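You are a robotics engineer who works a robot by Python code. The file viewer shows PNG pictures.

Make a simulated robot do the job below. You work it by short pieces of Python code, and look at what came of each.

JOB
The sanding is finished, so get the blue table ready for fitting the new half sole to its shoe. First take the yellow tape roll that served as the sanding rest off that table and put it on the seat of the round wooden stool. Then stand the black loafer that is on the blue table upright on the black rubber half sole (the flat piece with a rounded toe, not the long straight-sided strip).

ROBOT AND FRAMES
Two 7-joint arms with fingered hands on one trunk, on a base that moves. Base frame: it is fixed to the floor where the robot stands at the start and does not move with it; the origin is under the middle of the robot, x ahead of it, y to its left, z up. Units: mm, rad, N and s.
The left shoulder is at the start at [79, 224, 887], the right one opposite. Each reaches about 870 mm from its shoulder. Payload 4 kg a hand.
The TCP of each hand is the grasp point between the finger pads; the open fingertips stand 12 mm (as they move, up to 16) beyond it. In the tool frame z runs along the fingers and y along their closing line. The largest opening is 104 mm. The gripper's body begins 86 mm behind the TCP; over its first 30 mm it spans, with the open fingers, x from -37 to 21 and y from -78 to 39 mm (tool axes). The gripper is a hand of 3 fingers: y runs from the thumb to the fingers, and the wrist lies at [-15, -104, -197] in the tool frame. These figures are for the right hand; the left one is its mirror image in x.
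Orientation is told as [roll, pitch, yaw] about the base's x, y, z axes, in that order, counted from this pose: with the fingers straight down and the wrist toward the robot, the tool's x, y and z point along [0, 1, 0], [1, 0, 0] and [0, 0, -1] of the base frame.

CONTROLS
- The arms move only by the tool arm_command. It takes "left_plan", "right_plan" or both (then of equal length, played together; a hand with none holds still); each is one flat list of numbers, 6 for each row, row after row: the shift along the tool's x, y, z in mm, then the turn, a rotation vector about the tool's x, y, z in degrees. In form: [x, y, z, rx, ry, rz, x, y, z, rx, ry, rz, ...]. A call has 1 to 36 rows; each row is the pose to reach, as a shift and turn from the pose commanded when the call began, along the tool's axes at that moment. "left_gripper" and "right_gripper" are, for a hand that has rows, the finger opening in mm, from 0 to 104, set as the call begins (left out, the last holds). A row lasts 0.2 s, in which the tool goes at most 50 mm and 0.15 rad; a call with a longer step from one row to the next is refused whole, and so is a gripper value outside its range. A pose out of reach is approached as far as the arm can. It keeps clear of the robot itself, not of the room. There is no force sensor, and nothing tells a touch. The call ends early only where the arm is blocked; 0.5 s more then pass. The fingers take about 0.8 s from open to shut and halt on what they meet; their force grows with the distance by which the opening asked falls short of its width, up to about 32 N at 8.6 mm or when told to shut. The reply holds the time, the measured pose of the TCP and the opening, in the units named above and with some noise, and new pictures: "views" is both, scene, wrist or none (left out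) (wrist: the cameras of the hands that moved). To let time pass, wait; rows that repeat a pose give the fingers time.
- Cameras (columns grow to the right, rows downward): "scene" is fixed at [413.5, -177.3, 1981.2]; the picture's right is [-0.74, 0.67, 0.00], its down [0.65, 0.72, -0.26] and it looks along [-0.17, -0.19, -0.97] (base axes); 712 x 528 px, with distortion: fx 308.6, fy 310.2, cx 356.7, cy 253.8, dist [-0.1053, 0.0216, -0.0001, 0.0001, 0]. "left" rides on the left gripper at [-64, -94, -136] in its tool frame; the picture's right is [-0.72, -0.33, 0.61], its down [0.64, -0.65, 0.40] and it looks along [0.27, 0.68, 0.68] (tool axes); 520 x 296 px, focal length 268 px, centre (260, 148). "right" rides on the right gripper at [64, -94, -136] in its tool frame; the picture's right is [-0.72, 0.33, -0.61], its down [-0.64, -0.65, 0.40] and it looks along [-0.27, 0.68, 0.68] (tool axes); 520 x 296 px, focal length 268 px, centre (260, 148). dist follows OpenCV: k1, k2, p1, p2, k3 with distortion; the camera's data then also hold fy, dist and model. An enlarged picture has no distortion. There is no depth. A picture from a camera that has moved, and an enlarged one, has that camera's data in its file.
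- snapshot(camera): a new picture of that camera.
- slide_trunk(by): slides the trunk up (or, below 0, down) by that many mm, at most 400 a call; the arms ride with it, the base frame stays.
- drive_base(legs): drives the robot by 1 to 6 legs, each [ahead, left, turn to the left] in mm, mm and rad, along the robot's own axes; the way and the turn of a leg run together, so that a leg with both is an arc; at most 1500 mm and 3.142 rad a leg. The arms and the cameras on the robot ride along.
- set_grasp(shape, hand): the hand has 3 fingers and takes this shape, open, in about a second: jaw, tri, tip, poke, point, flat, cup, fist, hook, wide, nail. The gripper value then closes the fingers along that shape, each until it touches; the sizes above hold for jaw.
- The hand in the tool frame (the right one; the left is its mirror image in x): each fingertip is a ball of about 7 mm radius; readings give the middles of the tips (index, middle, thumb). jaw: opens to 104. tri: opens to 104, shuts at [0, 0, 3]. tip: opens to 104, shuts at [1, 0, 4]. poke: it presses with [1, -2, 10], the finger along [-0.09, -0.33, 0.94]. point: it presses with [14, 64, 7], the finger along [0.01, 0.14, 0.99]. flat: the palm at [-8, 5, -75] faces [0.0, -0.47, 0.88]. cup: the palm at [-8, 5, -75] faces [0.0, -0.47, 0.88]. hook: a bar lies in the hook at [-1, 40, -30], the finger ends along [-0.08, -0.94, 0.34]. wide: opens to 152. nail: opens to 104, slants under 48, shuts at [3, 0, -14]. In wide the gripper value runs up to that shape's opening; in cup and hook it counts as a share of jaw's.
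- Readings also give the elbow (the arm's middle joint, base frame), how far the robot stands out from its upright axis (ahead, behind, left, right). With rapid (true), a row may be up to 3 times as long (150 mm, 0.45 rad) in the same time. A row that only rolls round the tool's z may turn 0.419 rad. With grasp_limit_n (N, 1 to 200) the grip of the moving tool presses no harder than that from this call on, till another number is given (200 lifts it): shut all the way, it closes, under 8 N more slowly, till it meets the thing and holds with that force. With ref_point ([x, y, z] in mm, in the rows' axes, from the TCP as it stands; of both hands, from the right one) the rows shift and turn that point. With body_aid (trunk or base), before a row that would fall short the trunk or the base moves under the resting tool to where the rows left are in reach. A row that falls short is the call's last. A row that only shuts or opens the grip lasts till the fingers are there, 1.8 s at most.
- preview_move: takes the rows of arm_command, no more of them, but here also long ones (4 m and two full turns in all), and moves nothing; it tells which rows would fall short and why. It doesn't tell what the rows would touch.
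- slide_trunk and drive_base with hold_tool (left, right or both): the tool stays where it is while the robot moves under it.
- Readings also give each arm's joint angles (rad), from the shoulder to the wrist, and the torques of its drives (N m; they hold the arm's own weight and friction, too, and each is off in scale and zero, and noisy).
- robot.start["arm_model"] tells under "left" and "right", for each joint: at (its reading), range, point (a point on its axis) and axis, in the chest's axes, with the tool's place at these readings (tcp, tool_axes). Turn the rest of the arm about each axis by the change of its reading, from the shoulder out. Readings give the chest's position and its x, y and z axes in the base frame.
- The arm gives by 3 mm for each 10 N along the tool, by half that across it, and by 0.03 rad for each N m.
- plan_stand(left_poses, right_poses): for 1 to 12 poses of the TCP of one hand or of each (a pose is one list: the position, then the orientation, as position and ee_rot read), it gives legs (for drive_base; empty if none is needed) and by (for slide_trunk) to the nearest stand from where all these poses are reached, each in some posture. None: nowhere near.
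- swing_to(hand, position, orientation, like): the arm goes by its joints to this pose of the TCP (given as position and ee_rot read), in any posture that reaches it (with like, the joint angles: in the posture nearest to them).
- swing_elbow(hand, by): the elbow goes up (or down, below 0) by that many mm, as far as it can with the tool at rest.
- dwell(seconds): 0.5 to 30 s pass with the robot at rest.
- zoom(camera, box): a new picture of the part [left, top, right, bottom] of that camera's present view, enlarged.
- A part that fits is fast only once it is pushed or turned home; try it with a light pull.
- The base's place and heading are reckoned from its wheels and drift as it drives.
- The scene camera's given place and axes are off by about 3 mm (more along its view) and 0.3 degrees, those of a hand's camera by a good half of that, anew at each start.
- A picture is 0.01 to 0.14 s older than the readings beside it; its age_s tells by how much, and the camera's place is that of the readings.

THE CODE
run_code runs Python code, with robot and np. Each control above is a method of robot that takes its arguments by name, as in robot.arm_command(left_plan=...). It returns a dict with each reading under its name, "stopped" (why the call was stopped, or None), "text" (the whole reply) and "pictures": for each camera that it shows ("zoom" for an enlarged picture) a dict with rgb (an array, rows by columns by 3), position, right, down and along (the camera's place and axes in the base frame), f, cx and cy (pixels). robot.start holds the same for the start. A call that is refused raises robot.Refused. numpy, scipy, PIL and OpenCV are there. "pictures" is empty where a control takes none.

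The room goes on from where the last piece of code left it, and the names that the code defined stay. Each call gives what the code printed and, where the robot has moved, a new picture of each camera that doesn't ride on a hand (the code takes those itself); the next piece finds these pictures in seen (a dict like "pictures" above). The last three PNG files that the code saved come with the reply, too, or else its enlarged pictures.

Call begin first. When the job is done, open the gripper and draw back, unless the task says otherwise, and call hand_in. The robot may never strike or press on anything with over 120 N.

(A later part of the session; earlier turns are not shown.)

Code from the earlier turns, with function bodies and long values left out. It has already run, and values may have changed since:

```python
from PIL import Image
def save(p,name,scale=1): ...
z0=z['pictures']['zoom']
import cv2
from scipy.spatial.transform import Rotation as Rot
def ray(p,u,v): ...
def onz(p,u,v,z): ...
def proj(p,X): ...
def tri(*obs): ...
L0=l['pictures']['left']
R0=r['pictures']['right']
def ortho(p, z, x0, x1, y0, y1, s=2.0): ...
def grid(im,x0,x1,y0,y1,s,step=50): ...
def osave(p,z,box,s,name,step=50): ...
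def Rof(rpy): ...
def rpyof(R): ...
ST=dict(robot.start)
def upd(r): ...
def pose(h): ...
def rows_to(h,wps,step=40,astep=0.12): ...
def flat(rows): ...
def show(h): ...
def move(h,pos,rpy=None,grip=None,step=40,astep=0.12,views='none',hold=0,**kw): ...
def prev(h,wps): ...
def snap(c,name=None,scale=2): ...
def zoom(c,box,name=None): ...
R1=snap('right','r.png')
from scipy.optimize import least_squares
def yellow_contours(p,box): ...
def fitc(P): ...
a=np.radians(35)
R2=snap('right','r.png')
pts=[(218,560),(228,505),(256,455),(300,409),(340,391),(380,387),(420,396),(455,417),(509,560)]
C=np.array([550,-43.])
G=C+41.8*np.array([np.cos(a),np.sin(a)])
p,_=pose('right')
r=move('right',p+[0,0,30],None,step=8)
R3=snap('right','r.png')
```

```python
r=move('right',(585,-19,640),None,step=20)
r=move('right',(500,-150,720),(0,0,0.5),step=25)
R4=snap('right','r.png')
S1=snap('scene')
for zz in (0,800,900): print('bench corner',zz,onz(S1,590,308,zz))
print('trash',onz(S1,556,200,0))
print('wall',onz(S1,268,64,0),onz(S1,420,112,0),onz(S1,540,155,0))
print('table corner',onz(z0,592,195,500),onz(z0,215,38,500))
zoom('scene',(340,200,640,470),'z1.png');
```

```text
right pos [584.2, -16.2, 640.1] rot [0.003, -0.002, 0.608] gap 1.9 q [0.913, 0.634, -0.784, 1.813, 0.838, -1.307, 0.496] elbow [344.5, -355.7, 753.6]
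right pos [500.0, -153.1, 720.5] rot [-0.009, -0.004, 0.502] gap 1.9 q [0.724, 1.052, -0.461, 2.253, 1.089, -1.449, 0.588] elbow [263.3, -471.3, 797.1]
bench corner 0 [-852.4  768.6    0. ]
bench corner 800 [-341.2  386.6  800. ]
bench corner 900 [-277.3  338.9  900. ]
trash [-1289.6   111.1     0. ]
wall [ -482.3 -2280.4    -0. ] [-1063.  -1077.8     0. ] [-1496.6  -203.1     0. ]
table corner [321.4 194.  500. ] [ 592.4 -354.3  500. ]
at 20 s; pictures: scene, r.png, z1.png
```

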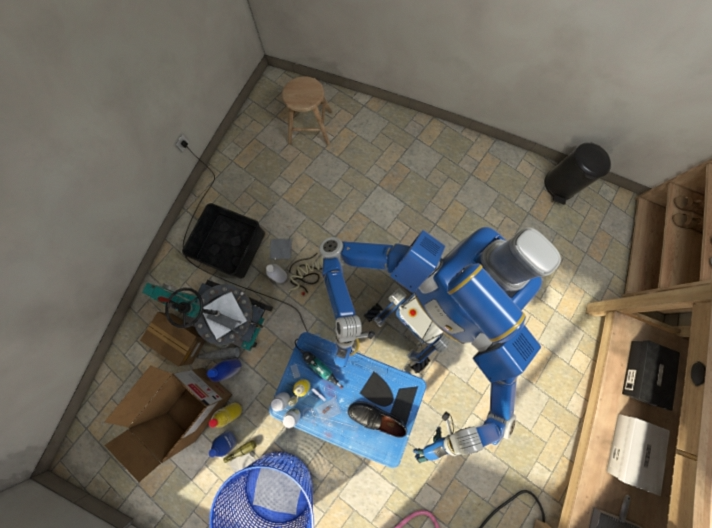

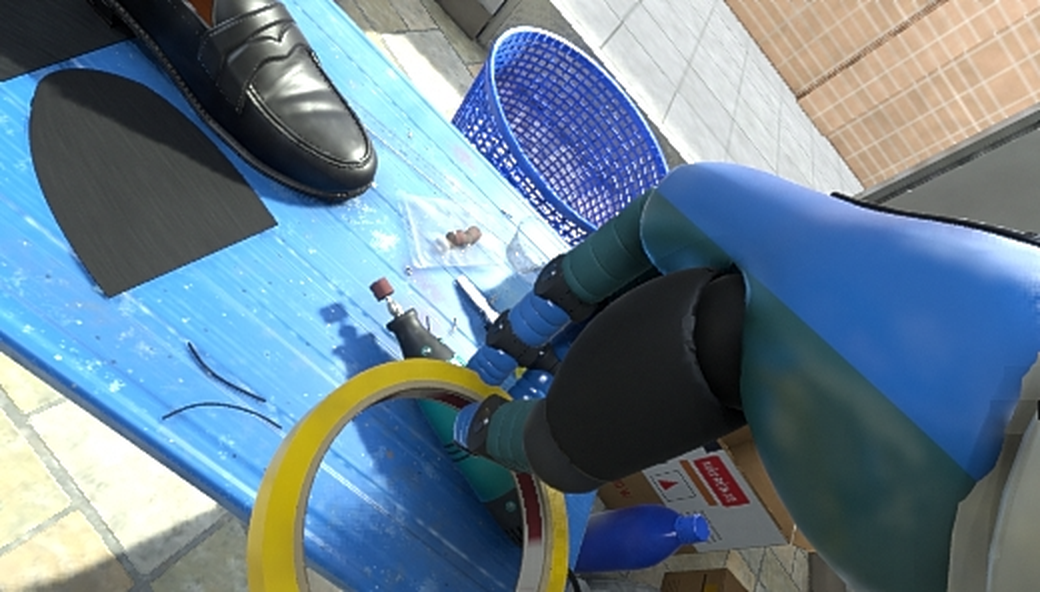

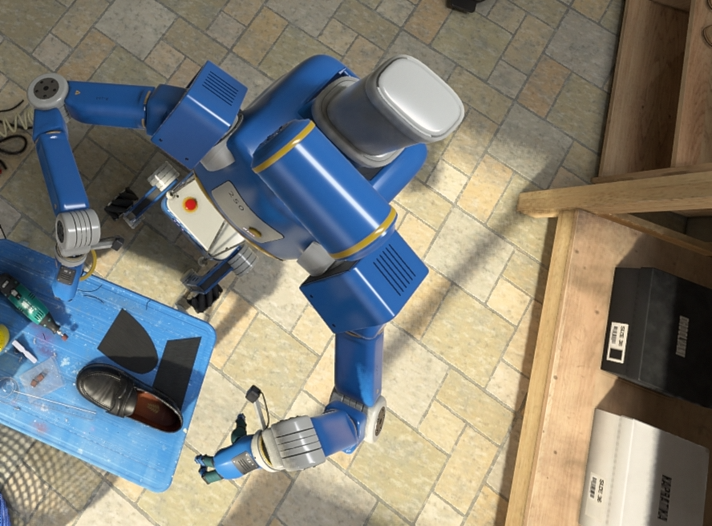

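```python
r=upd(robot.drive_base(legs=[[-220,0,0],[0,0,-np.pi/2]]))
print(r['robot x, y, heading']);show('right');show('left')
R5=snap('right','r.png');L5=snap('left','l.png')
```

```text
[-220.4, 2.6, -1.595]
right pos [-381.7, -496.2, 720.4] rot [-0.007, 0.0, -1.091] gap 2.2 q [0.726, 1.052, -0.461, 2.248, 1.093, -1.45, 0.588] elbow [-695.3, -256.5, 795.2]
left pos [54.8, -483.3, 756.2] rot [0.0, 0.001, -1.592] gap 104.0 q [0.452, 0.841, 0.113, 2.325, 0.876, -1.96, 0.609] elbow [227.7, -234.3, 714.2]
at 26 s; pictures: scene, r.png, l.png
```

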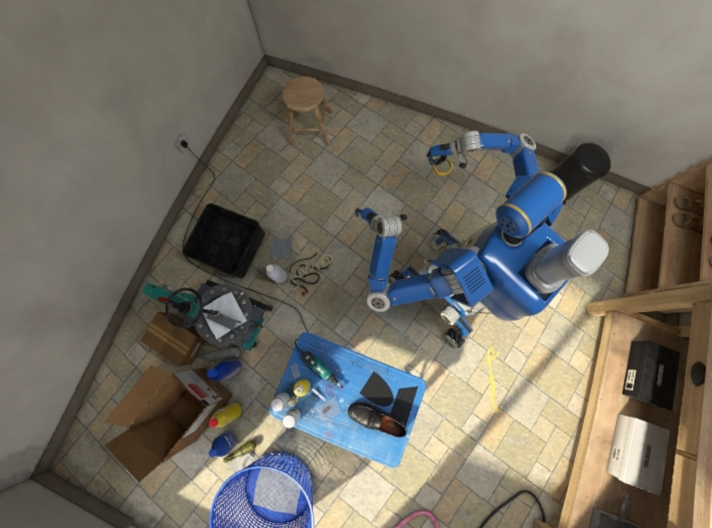

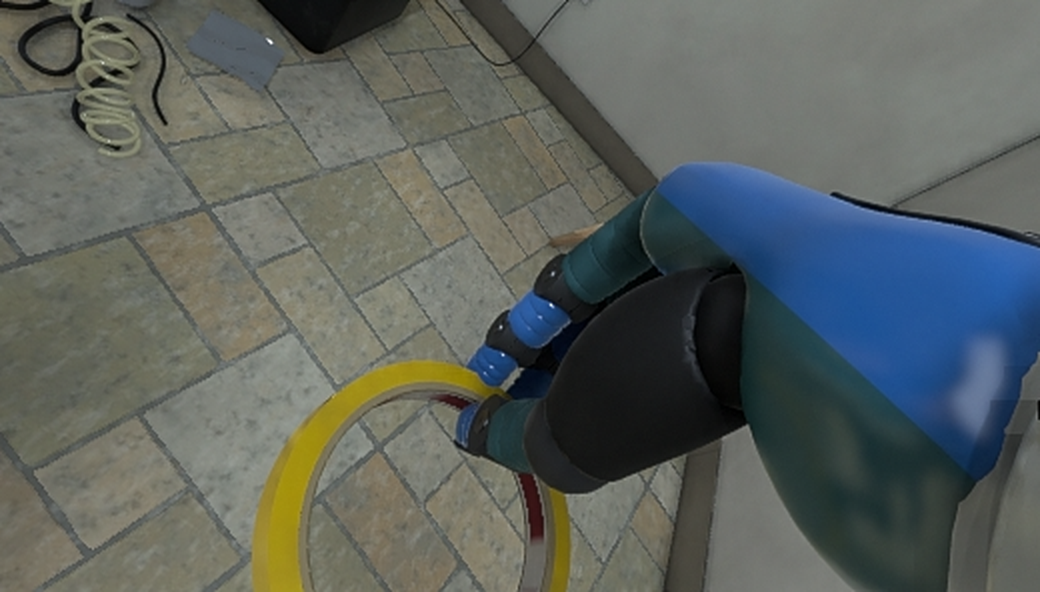

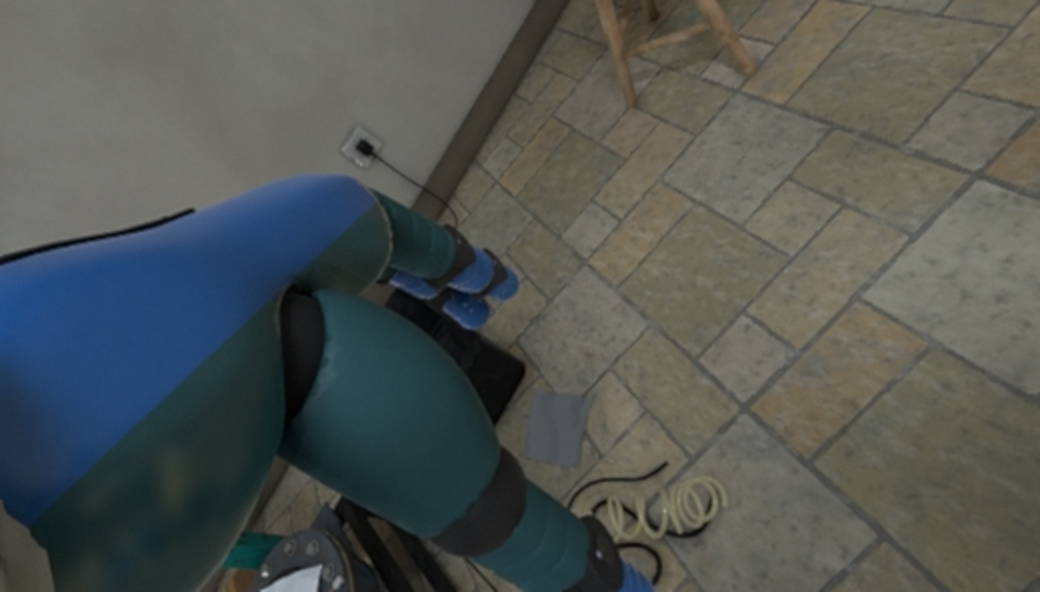

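```python
zy=zoom('scene',(420,300,560,430),'z1.png')
print(onz(S1,492,350,0),onz(S1,497,410,0))
r=upd(robot.arm_command(right_plan=[0]*6*2,right_gripper=0,grasp_limit_n=20));print(r['right_fingertips'])
r=upd(robot.drive_base(legs=[[600,30,0]]))
print(r['robot x, y, heading']);show('right');show('left')
R6=snap('right','r.png');L6=snap('left','l.png')
```

```text
[-151.8  471.2    0. ] [ 85.3 740.2   0. ]
[[5.8, 5.1, 4.2], [-9.3, 7.4, 3.7], [0.5, -11.3, 2.7]]
[-197.9, -599.8, -1.579]
right pos [-356.0, -1101.5, 720.8] rot [-0.008, -0.001, -1.077] gap 0.6 q [0.728, 1.052, -0.461, 2.248, 1.093, -1.452, 0.588] elbow [-671.8, -863.0, 798.0]
left pos [80.1, -1082.9, 755.8] rot [0.0, 0.002, -1.582] gap 104.0 q [0.452, 0.841, 0.113, 2.325, 0.876, -1.96, 0.609] elbow [251.0, -834.1, 713.8]
at 30 s; pictures: scene, z1.png, r.png, l.png
```

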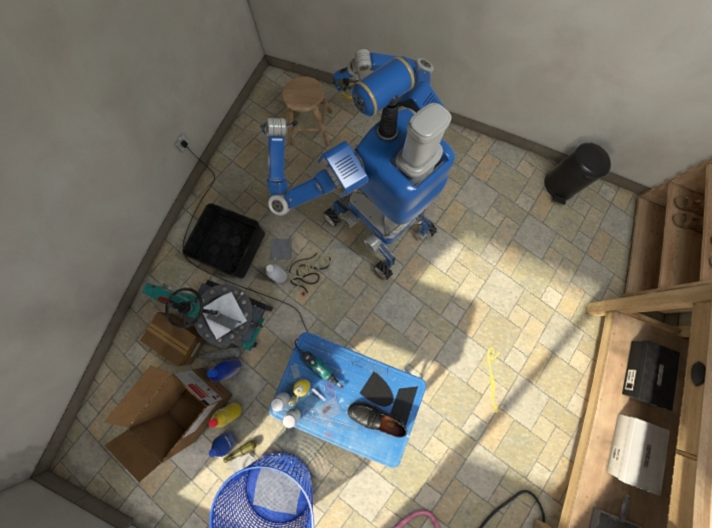

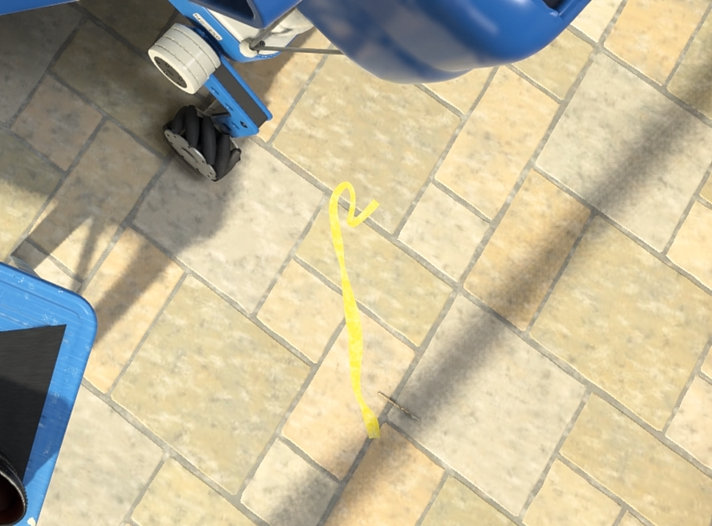

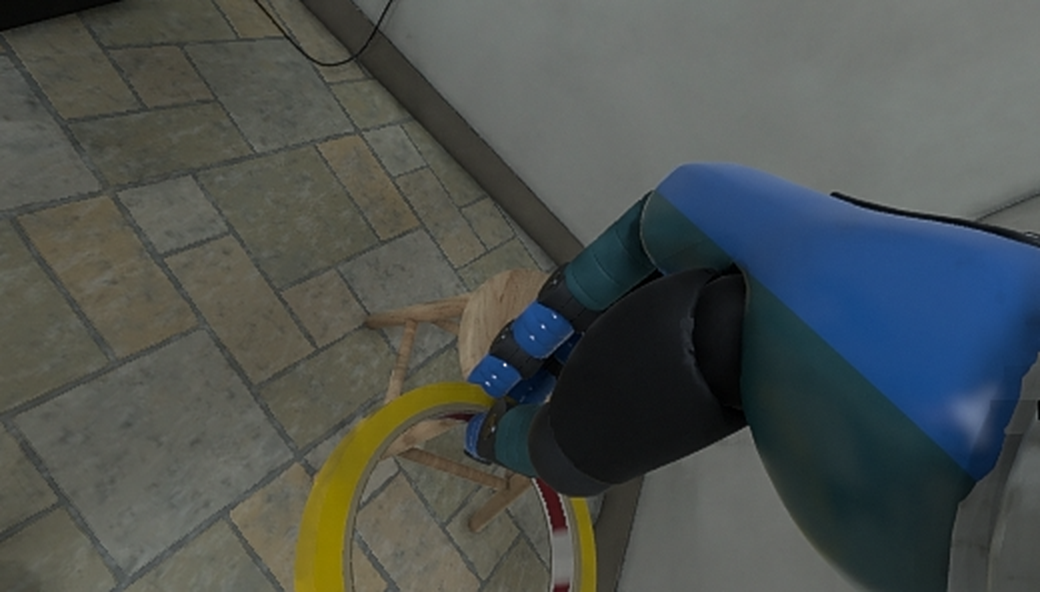

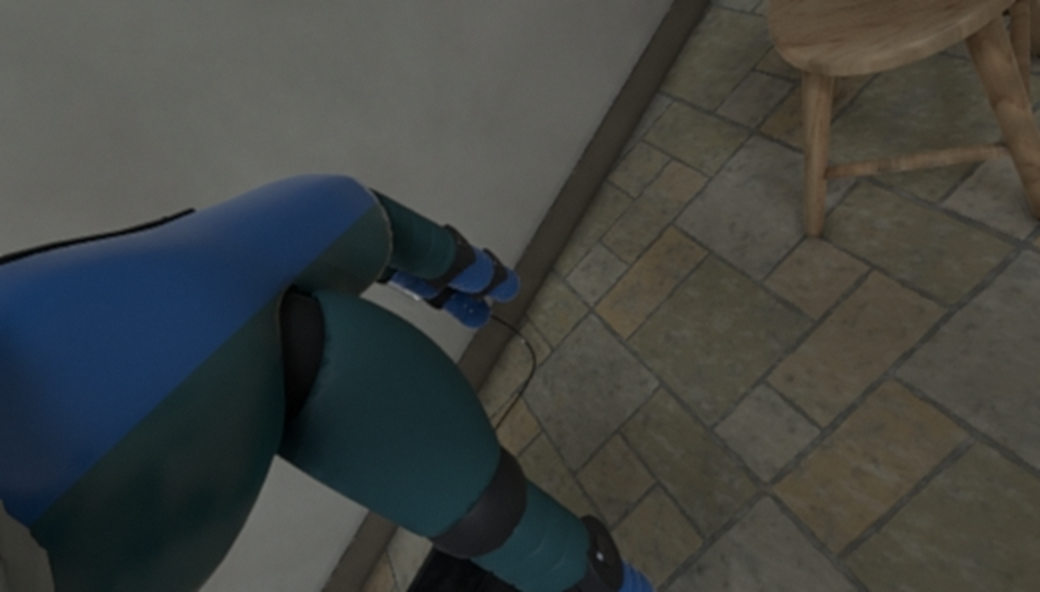

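```python
R7=snap('right')
def totool(p,h):
    t,R=pose(h); q=dict(p)
    q['position']=R.T@(p['position']-t)
    for k in('right','down','along'): q[k]=R.T@p[k]
    return q
RT=totool(R7,'right');print({k:v for k,v in RT.items() if k!='rgb'})
ims=[]
for p in (R3,R4,R5,R6,R7):
    im=Image.fromarray(p['rgb'][150:296,110:320]).resize((630,438),Image.LANCZOS);ims.append(np.array(im))
Image.fromarray(np.vstack([np.hstack([ims[1],ims[2]]),np.hstack([ims[3],ims[4]])])).save('c.png')
zoom('scene',(320,55,390,120),'z1.png');
```

```text
{'position': array([  64.6,  -95. , -137.5]), 'right': array([-0.7,  0.3, -0.6]), 'down': array([-0.6, -0.7,  0.4]), 'along': array([-0.3,  0.7,  0.7]), 'f': 268.2, 'cx': 260.0, 'cy': 148.0, 'age_s': 0.046}
at 30 s; pictures: c.png, z1.png
```

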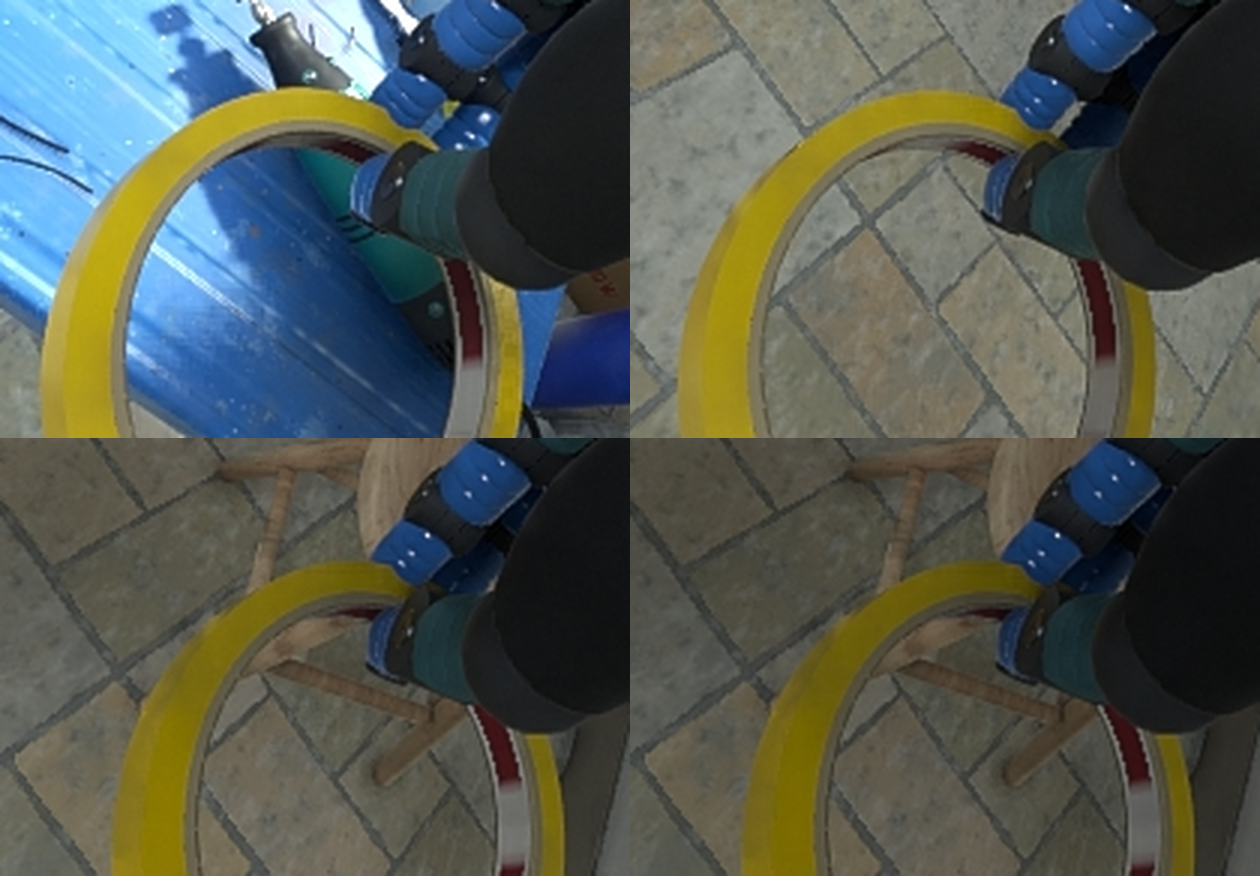

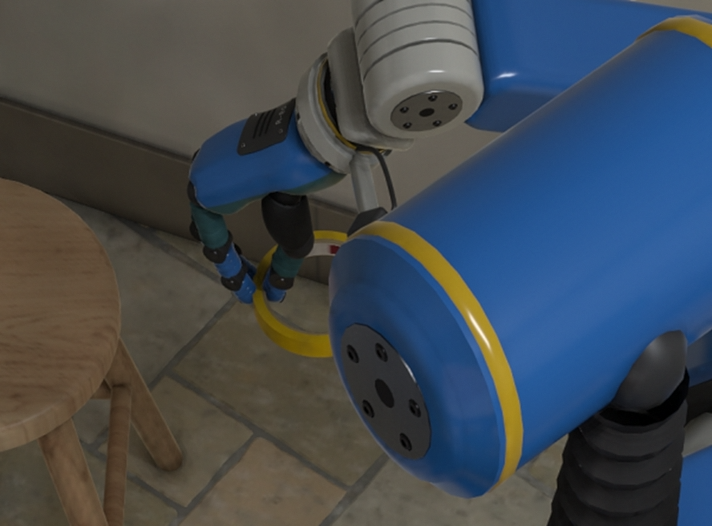

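```python
print('f1',onz(L6,815/2,233/2,5),onz(R6,367/2,321/2,5),'f3',onz(R6,476/2,526/2,5))
def fitring(q,outer,inner,x0=(0,-44,2,0,0)):
    def res(x):
        c=x[:3];n=Rot.from_rotvec([x[3],x[4],0]).apply([0,0,1.]);e=[]
        for pts,rad in ((outer,46.),(inner,38.)):
            for u,v in pts:
                o,d=ray(q,u,v);P=o+d*((c-o)@n)/(d@n);e.append(np.linalg.norm(P-c)-rad)
        return e
    s=least_squares(res,x0);return s.x[:3],np.degrees(s.x[3:]),np.std(s.fun)
cv=lambda pts,ox,oy:[(110+(u-ox)/3,150+(v-oy)/3) for u,v in pts]
print('R4',fitring(RT,cv([(63,400),(75,300),(130,200),(200,125),(300,87),(360,100),(522,350),(522,420)],0,0),cv([(124,400),(135,300),(180,205),(240,150),(300,132),(484,350),(486,420)],0,0)))
print('R6',fitring(RT,cv([(142,860),(155,760),(200,665),(270,592),(350,561),(400,567),(558,780),(564,860)],0,438),cv([(200,860),(208,770),(240,690),(290,630),(350,606),(521,780),(529,860)],0,438)))
r=upd(robot.drive_base(legs=[[320,0,0]]))
print(r['robot x, y, heading']);show('right');print(r['right_fingertips'])
R8=snap('right','r.png');L8=snap('left','l.png')
```

```text
f1 [ -174.4 -1516.8     5. ] [ -170.9 -1515.3     5. ] f3 [ -585.4 -1521.7     5. ]
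R4 (array([  1.1, -45. ,  -4.3]), array([0.2, 4.4]), np.float64(0.8279336519257603))
R6 (array([-11.6, -43.6,  -3.3]), array([0.1, 4.8]), np.float64(0.9553629241120682))
[-205.0, -929.9, -1.59]
right pos [-362.4, -1426.8, 721.0] rot [-0.006, 0.005, -1.084] gap 0.7 q [0.728, 1.052, -0.461, 2.25, 1.094, -1.454, 0.588] elbow [-679.1, -1185.5, 793.9]
[[2.6, 6.4, 3.7], [-11.4, 5.6, 4.9], [-0.4, -10.8, 2.1]]
at 32 s; pictures: scene, r.png, l.png
```

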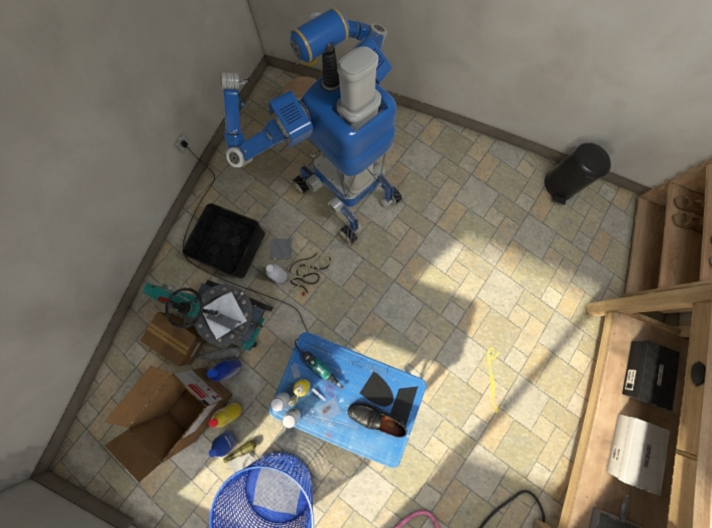

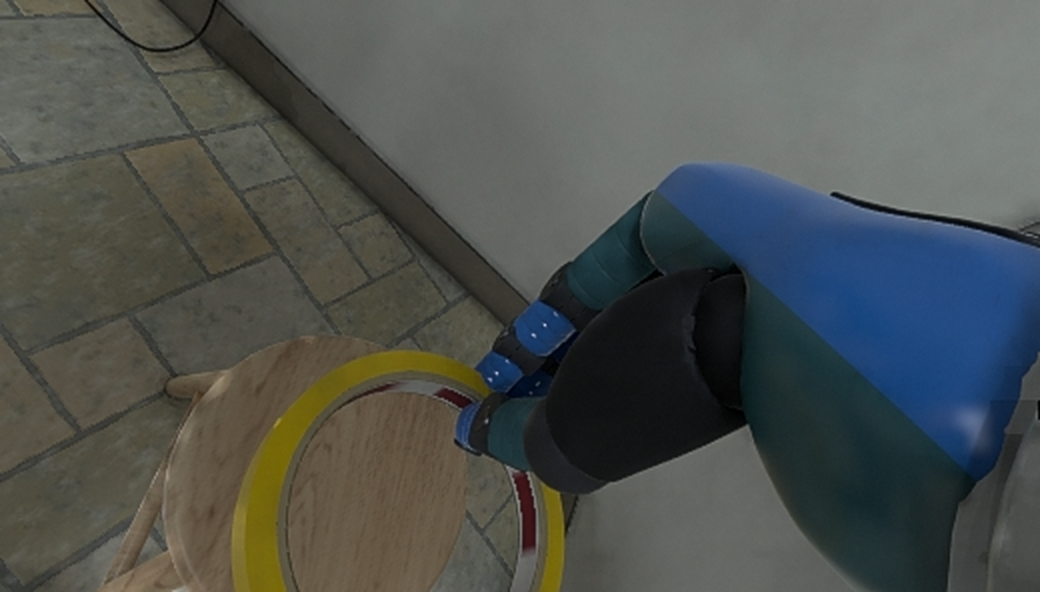

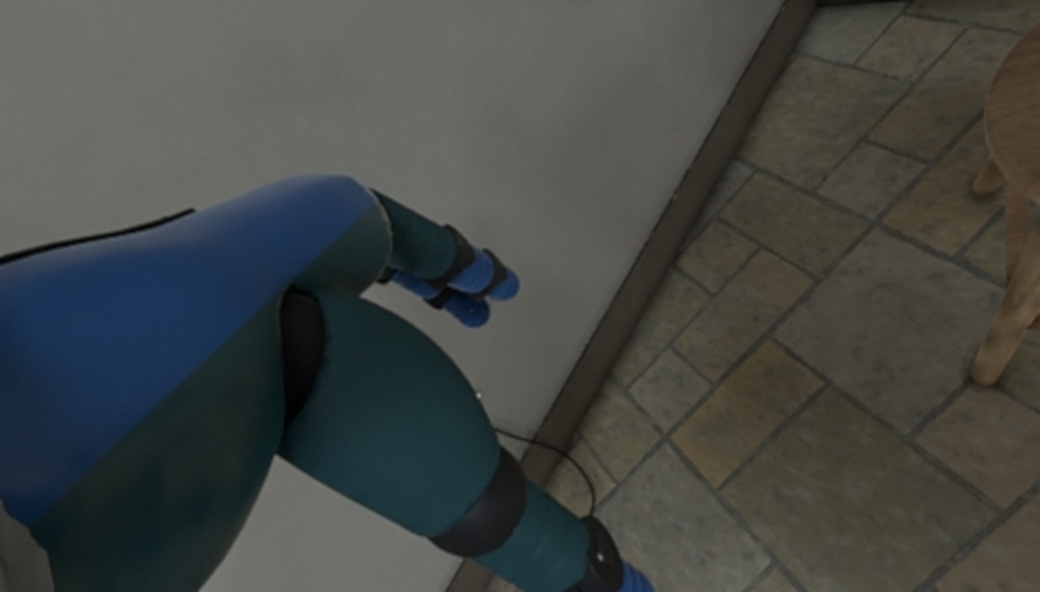

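```python
print('f1',onz(L8,985/2,378/2,5),onz(R8,172/2,388/2,5))
hd=ST['robot x, y, heading'][2]
r=move('left',(20,-1400,700),(0,0,hd-0.6),step=30)
L9=snap('left','l.png')
```

```text
f1 [ -171. -1520.     5.] [ -171.3 -1519.      5. ]
left pos [18.7, -1397.7, 703.8] rot [0.004, -0.001, -2.191] gap 104.0 q [0.333, 0.895, 0.01, 2.288, 1.14, -1.609, 0.169] elbow [262.0, -1125.9, 708.4]
at 34 s; pictures: scene, l.png
```

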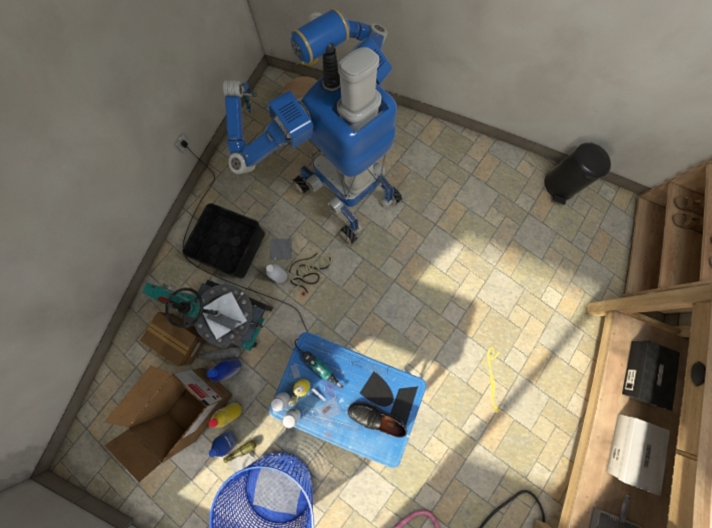

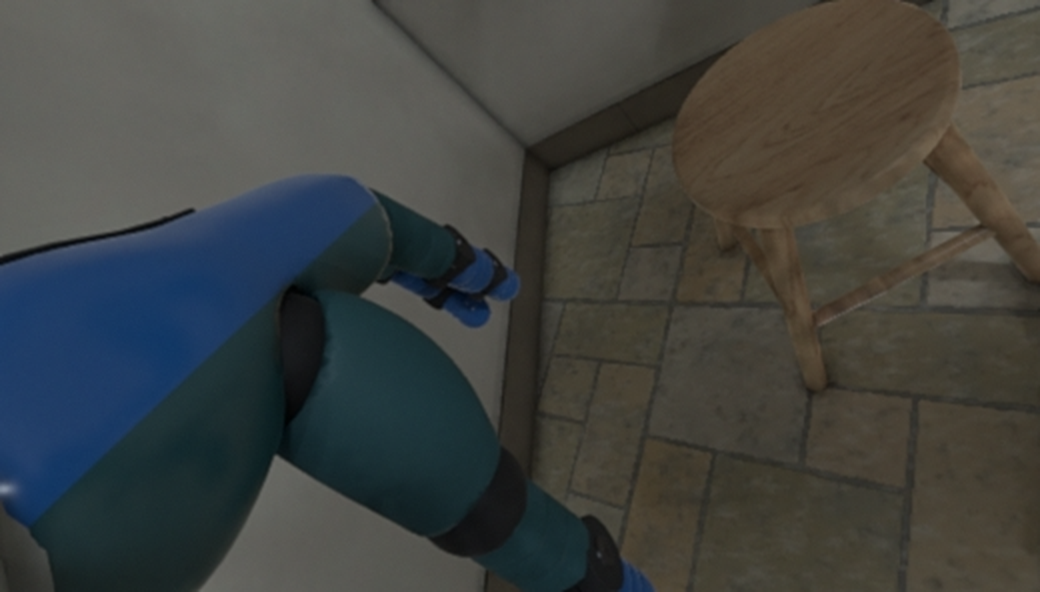

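```python
ZL=zoom('left',(325,0,495,130),'z1.png')
obsL=[(675,135),(690,93),(735,47),(790,14),(940,22),(959,60),(950,105),(900,160),(830,198),(760,213),(705,200),(680,170)]
obsR=[(222,374),(260,349),(320,335),(358,339),(467,470),(460,530),(432,585),(172,500),(190,420)]
def res(x):
    e=[]
    for p,o in ((L9,obsL),(R8,obsR)):
        for u,v in o: e.append(np.linalg.norm(onz(p,u/2,v/2,x[2])[:2]-x[:2])-x[3])
    return e
s=least_squares(res,[-380,-1520,365,137]);print(s.x,s.fun)
osave(L9,s.x[2],(-560,-200,-1700,-1340),2,'o1.png');osave(R8,s.x[2],(-560,-200,-1700,-1340),2,'o2.png');
```

```text
[ -374.4 -1521.    364.    132.4] [-1.5  0.5 -2.7 -1.3 -0.9  1.2  2.7 -0.2 -2.1 -0.2 -0.3 -2.5  2.1  2.
  1.2  1.   3.1  1.6  0.5 -3.2 -0.9]
at 34 s; pictures: z1.png, o1.png, o2.png
```

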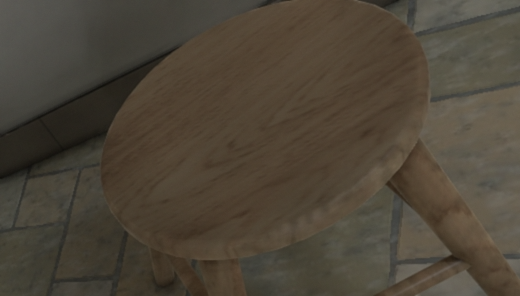

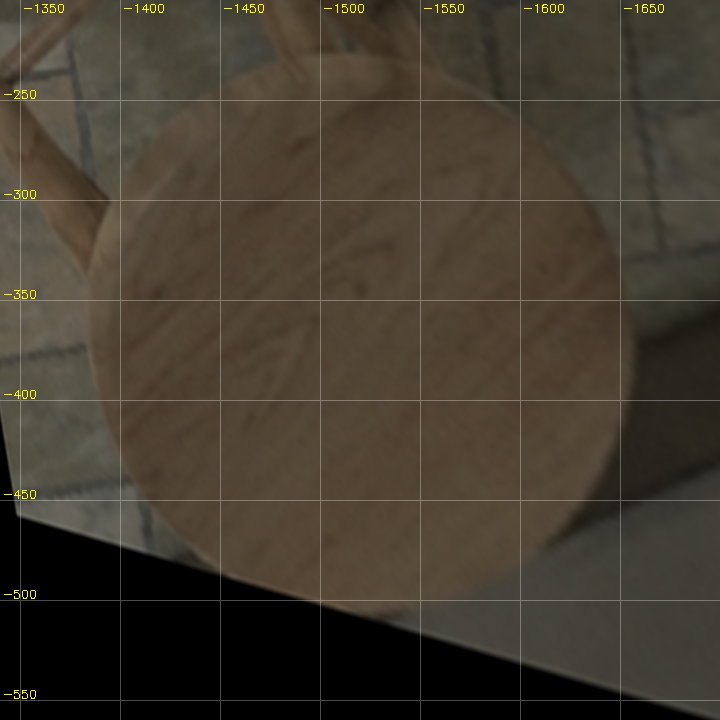

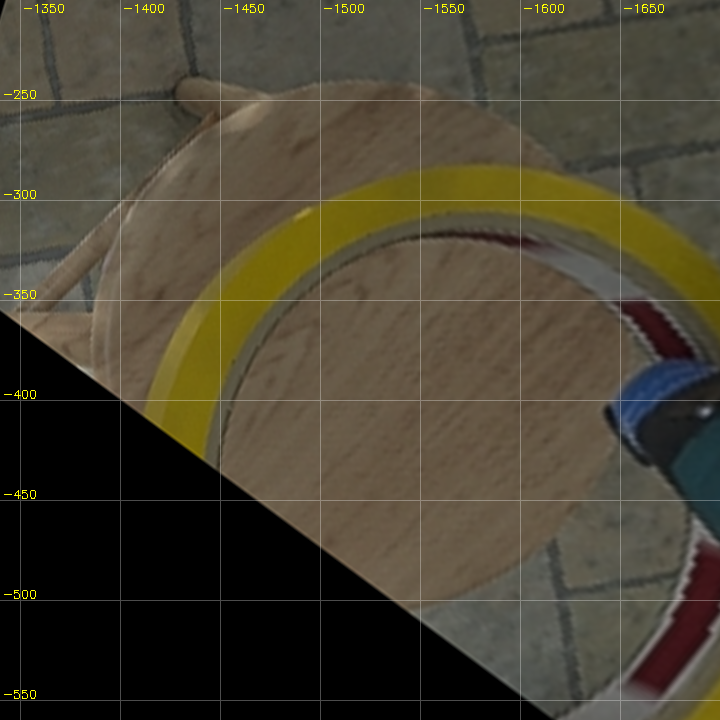

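```python
yw=-1.084
T=np.array([-374,-1521])+44*np.array([np.cos(yw),np.sin(yw)])
print(prev('right',[((*T,600),(0,0,yw)),((*T,440),(0,0,yw)),((*T,375),(0,0,yw))]))
r=move('right',(*T,600),(0,0,yw),step=25)
r=move('right',(*T,440),(0,0,yw),step=20)
R10=snap('right','r.png');L10=snap('left','l.png');ZL2=zoom('left',(325,0,495,130),'z1.png')
```

```text
every row is in reach
right fingertips at the last pose, as now bent (base frame): [[-347.0, -1565.0, 370.0], [-360.0, -1571.0, 370.0], [-358.0, -1551.0, 371.0]]
right pos [-352.9, -1560.9, 599.2] rot [-0.004, -0.003, -1.083] gap 0.3 q [0.777, 0.785, -0.672, 1.667, 0.913, -1.155, 0.291] elbow [-613.1, -1229.2, 745.1]
right pos [-353.0, -1560.1, 439.2] rot [0.001, 0.003, -1.084] gap 0.5 q [0.628, 0.632, -0.775, 1.395, 0.775, -0.85, 0.185] elbow [-580.3, -1200.6, 684.1]
at 39 s; pictures: scene, r.png, l.png, z1.png
```

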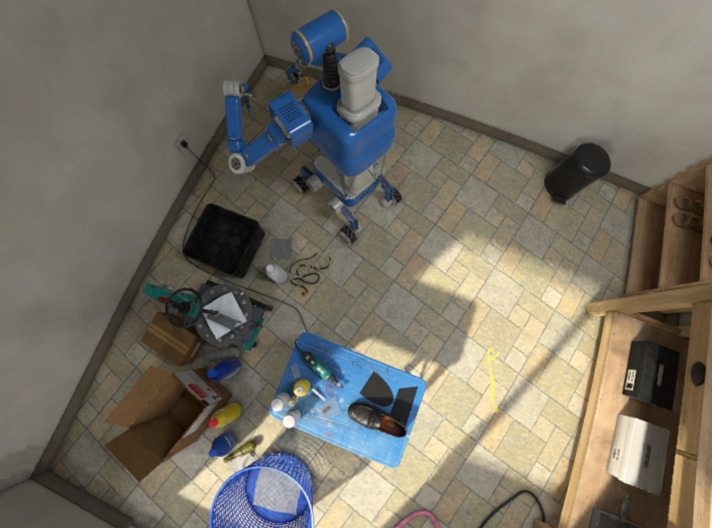

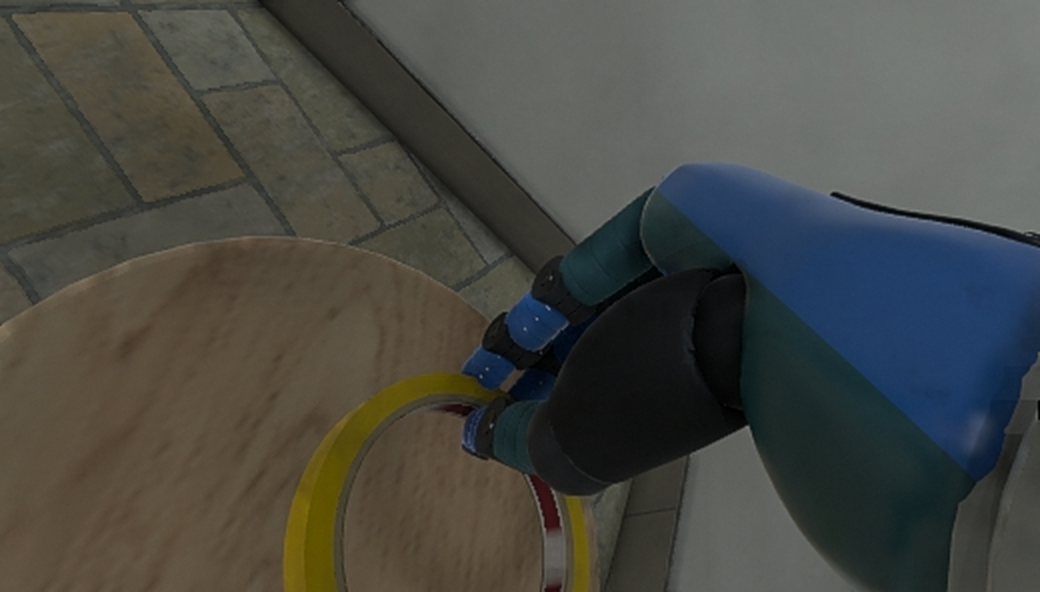

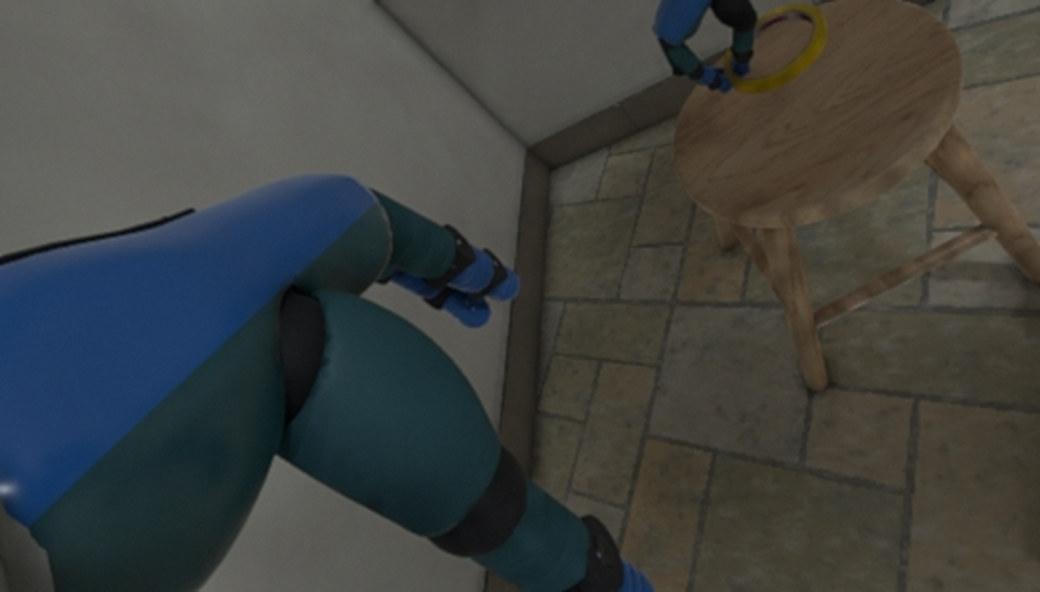

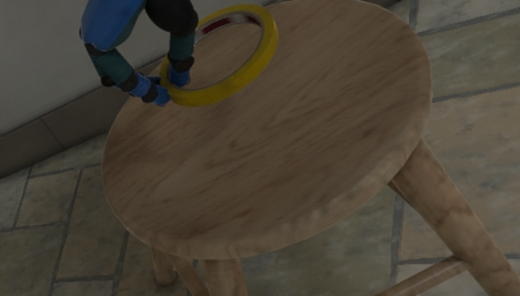

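```python
def sweep(pa,pb,box,zs,s=1.0,sig=(1.0,6)):
    out=[]
    for zz in zs:
        A=[]
        for p in (pa,pb):
            g=ortho(p,zz,*box,s).astype(np.float32).mean(2)
            g=cv2.GaussianBlur(g,(0,0),sig[0])-cv2.GaussianBlur(g,(0,0),sig[1]);g=g[6:-6,6:-6];A.append((g-g.mean())/(g.std()+1e-6))
        out.append((A[0]*A[1]).mean())
    return np.array(out)
zs=np.arange(350,385,2)
np.set_printoptions(precision=2,suppress=True)
print(zs)
print(sweep(R10,ZL2,(-340,-270,-1560,-1470),zs))
print(sweep(R10,ZL,(-340,-270,-1560,-1470),zs))
print(sweep(R8,ZL,(-440,-350,-1580,-1490),zs))
obsR2=[(0,326),(60,289),(160,251),(260,237),(350,245),(420,272),(480,313),(593,520),(597,570)]
def res(x):
    e=[]
    for p,o in ((R8,obsR),(R10,obsR2)):
        for u,v in o: e.append(np.linalg.norm(onz(p,u/2,v/2,x[2])[:2]-x[:2])-x[3])
    return e
s=least_squares(res,[-380,-1520,365,137]);print(s.x,s.fun)
```

```text
[350 352 354 356 358 360 362 364 366 368 370 372 374 376 378 380 382 384]
[-0.18  0.1   0.52  0.82  0.68  0.24 -0.08 -0.19 -0.16 -0.09 -0.06 -0.04
 -0.02 -0.   -0.   -0.   -0.05 -0.13]
[-0.29 -0.19  0.09  0.5   0.75  0.6   0.21 -0.08 -0.17 -0.15 -0.11 -0.08
 -0.08 -0.06 -0.02  0.03  0.04 -0.01]
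[-0.13 -0.14 -0.03  0.27  0.69  0.89  0.64  0.17 -0.12 -0.17 -0.09 -0.04
 -0.09 -0.15 -0.14 -0.08 -0.04  0.02]
[ -374.4  -1527.12   356.61   134.88] [ 2.41  1.42 -0.65 -1.5   0.17 -0.27 -0.18 -1.17  0.2  -0.55 -0.22 -0.46
 -0.57  0.48  0.03 -0.13  1.14 -0.14]
at 39 s; pictures: none, as the robot has not moved
```

```python
T=np.array([-374,-1525])+44*np.array([np.cos(yw),np.sin(yw)])
r=move('right',(*T,385),(0,0,yw),step=12);print(r['right_joint torques'],r['right_fingertips'])
za=zoom('left',(350,10,450,80));
r=move('right',(*T,375),(0,0,yw),step=5);print(r['right_joint torques'],r['right_fingertips'])
zb=zoom('left',(350,10,450,80));ra=snap('right')
r=move('right',(*T,371.5),(0,0,yw),step=3);print(r['right_joint torques'],r['right_fingertips'])
zc=zoom('left',(350,10,450,80));rb=snap('right')
br=lambda p:np.clip(p['rgb'].astype(float)*1.9,0,255).astype(np.uint8)
Image.fromarray(np.vstack([np.hstack([br(zb),br(zc)]),np.hstack([br(ra),br(rb)])])).save('c.png')
```

```text
right pos [-352.6, -1562.4, 386.0] rot [0.001, 0.003, -1.084] gap 0.5 q [0.613, 0.553, -0.806, 1.222, 0.775, -0.724, 0.108] elbow [-561.7, -1201.3, 670.3]
[14.08, 4.62, 5.97, 4.61, -0.06, 0.55, 0.16] [[3.7, 6.1, 4.4], [-12.1, 6.8, 4.2], [-2.0, -10.9, 3.0]]
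right pos [-353.0, -1563.2, 375.4] rot [0.002, 0.0, -1.081] gap 0.5 q [0.613, 0.538, -0.81, 1.182, 0.785, -0.691, 0.086] elbow [-556.3, -1203.4, 668.4]
[14.42, 4.85, 6.25, 4.38, -0.04, 0.59, 0.16] [[9.6, 4.6, 3.3], [-10.6, 7.7, 4.7], [-0.6, -10.7, 3.1]]
right pos [-353.0, -1564.8, 371.0] rot [0.004, -0.006, -1.083] gap 0.1 q [0.613, 0.532, -0.812, 1.161, 0.794, -0.677, 0.072] elbow [-552.9, -1202.7, 668.3]
[13.38, 4.5, 5.26, 3.63, 0.19, 0.38, 0.08] [[6.8, 8.1, 4.9], [-11.1, 6.0, 4.1], [2.9, -9.9, 2.5]]
at 43 s; pictures: scene, c.png
```

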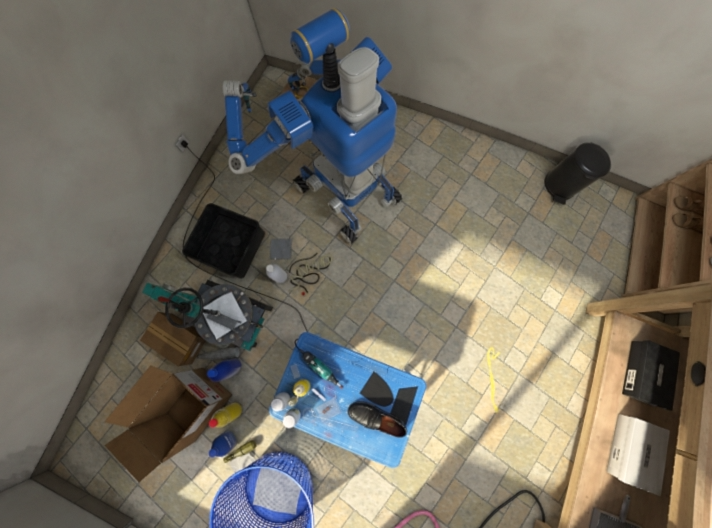

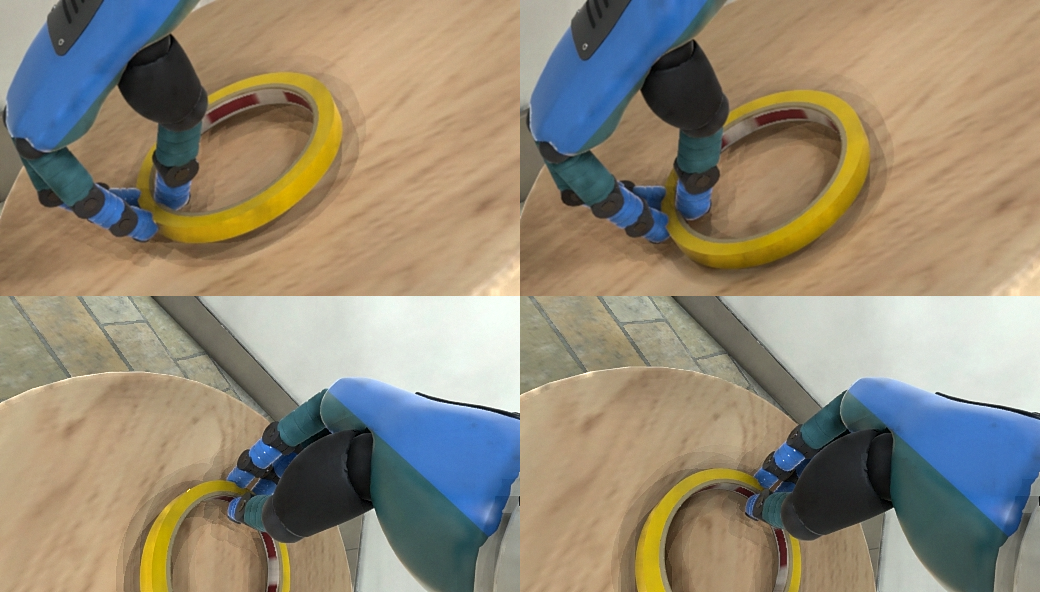

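```python
r=upd(robot.arm_command(right_plan=[0,0,-0.5,0,0,0]*4,right_gripper=34));show('right')
r=move('right',(*T,420),(0,0,yw),step=10)
r=move('right',(T[0]-10,T[1]+70,560),(0,0,yw),step=30)
R11=snap('right','r.png');zoom('left',(325,0,495,130),'z1.png');
```

```text
right pos [-355.3, -1564.6, 371.8] rot [0.004, -0.004, -1.083] gap 30.4 q [0.613, 0.531, -0.812, 1.161, 0.792, -0.677, 0.072] elbow [-552.5, -1204.3, 667.2]
right pos [-351.0, -1562.4, 419.2] rot [-0.002, 0.004, -1.092] gap 33.3 q [0.63, 0.6, -0.799, 1.323, 0.764, -0.801, 0.176] elbow [-573.1, -1205.1, 680.8]
right pos [-364.9, -1496.8, 559.9] rot [-0.001, -0.006, -1.084] gap 33.3 q [0.576, 0.862, -0.654, 1.89, 0.815, -1.122, 0.377] elbow [-644.2, -1175.5, 723.1]
at 49 s; pictures: scene, r.png, z1.png
```

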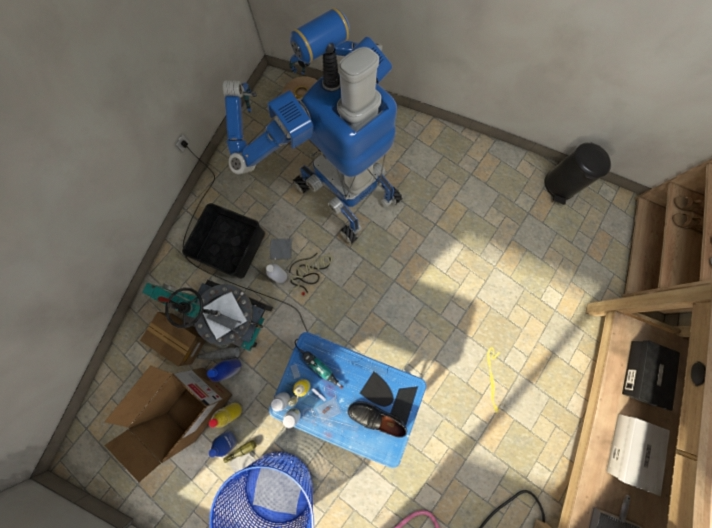

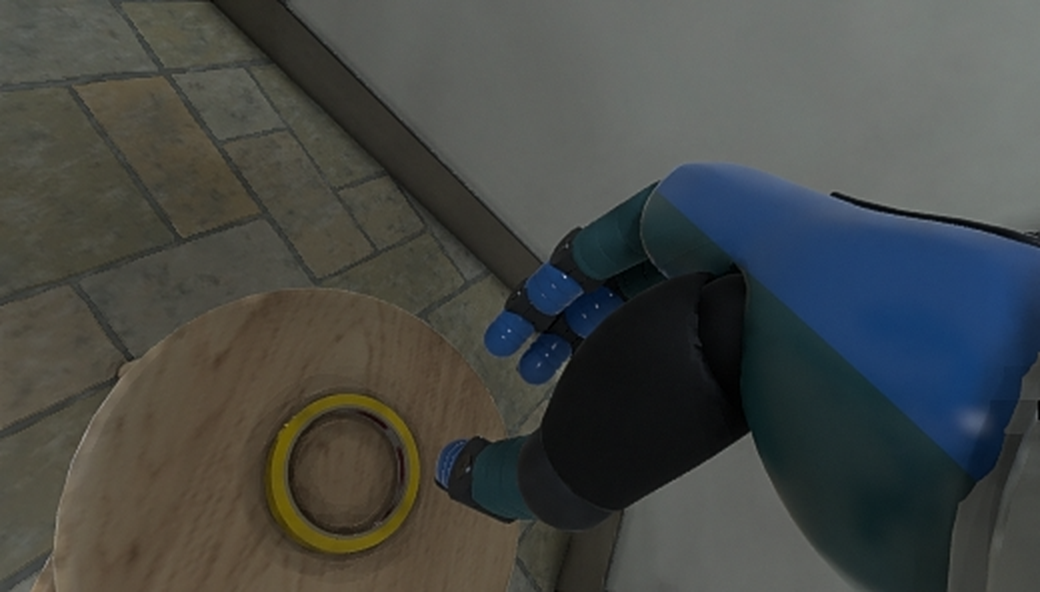

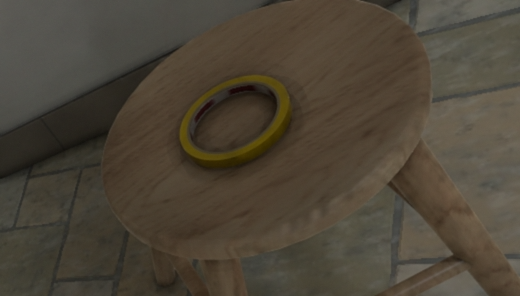

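```python
ZT=zoom('scene',(335,360,425,450),'z1.png')
osave(ZT,502,(380,720,-160,330),2,'o1.png')
r=move('right',(-400,-1420,760),(0,0,hd+0.2),step=35)
r=move('left',(60,-1410,760),(0,0,hd-0.2),step=35)
r=upd(robot.drive_base(legs=[[-750,0,0]]));print(r['robot x, y, heading'])
zoom('scene',(250,60,370,160),'z2.png');
```

```text
right pos [-401.2, -1419.2, 759.0] rot [0.0, 0.002, -1.385] gap 33.3 q [0.749, 1.093, -0.353, 2.3, 1.077, -1.651, 0.846] elbow [-686.5, -1182.3, 808.8]
left pos [59.1, -1411.2, 759.3] rot [-0.007, 0.0, -1.792] gap 104.0 q [0.429, 1.023, 0.068, 2.295, 1.1, -1.73, 0.548] elbow [280.7, -1139.5, 753.8]
[-187.7, -189.7, -1.592]
at 56 s; pictures: scene, z1.png, o1.png, z2.png
```

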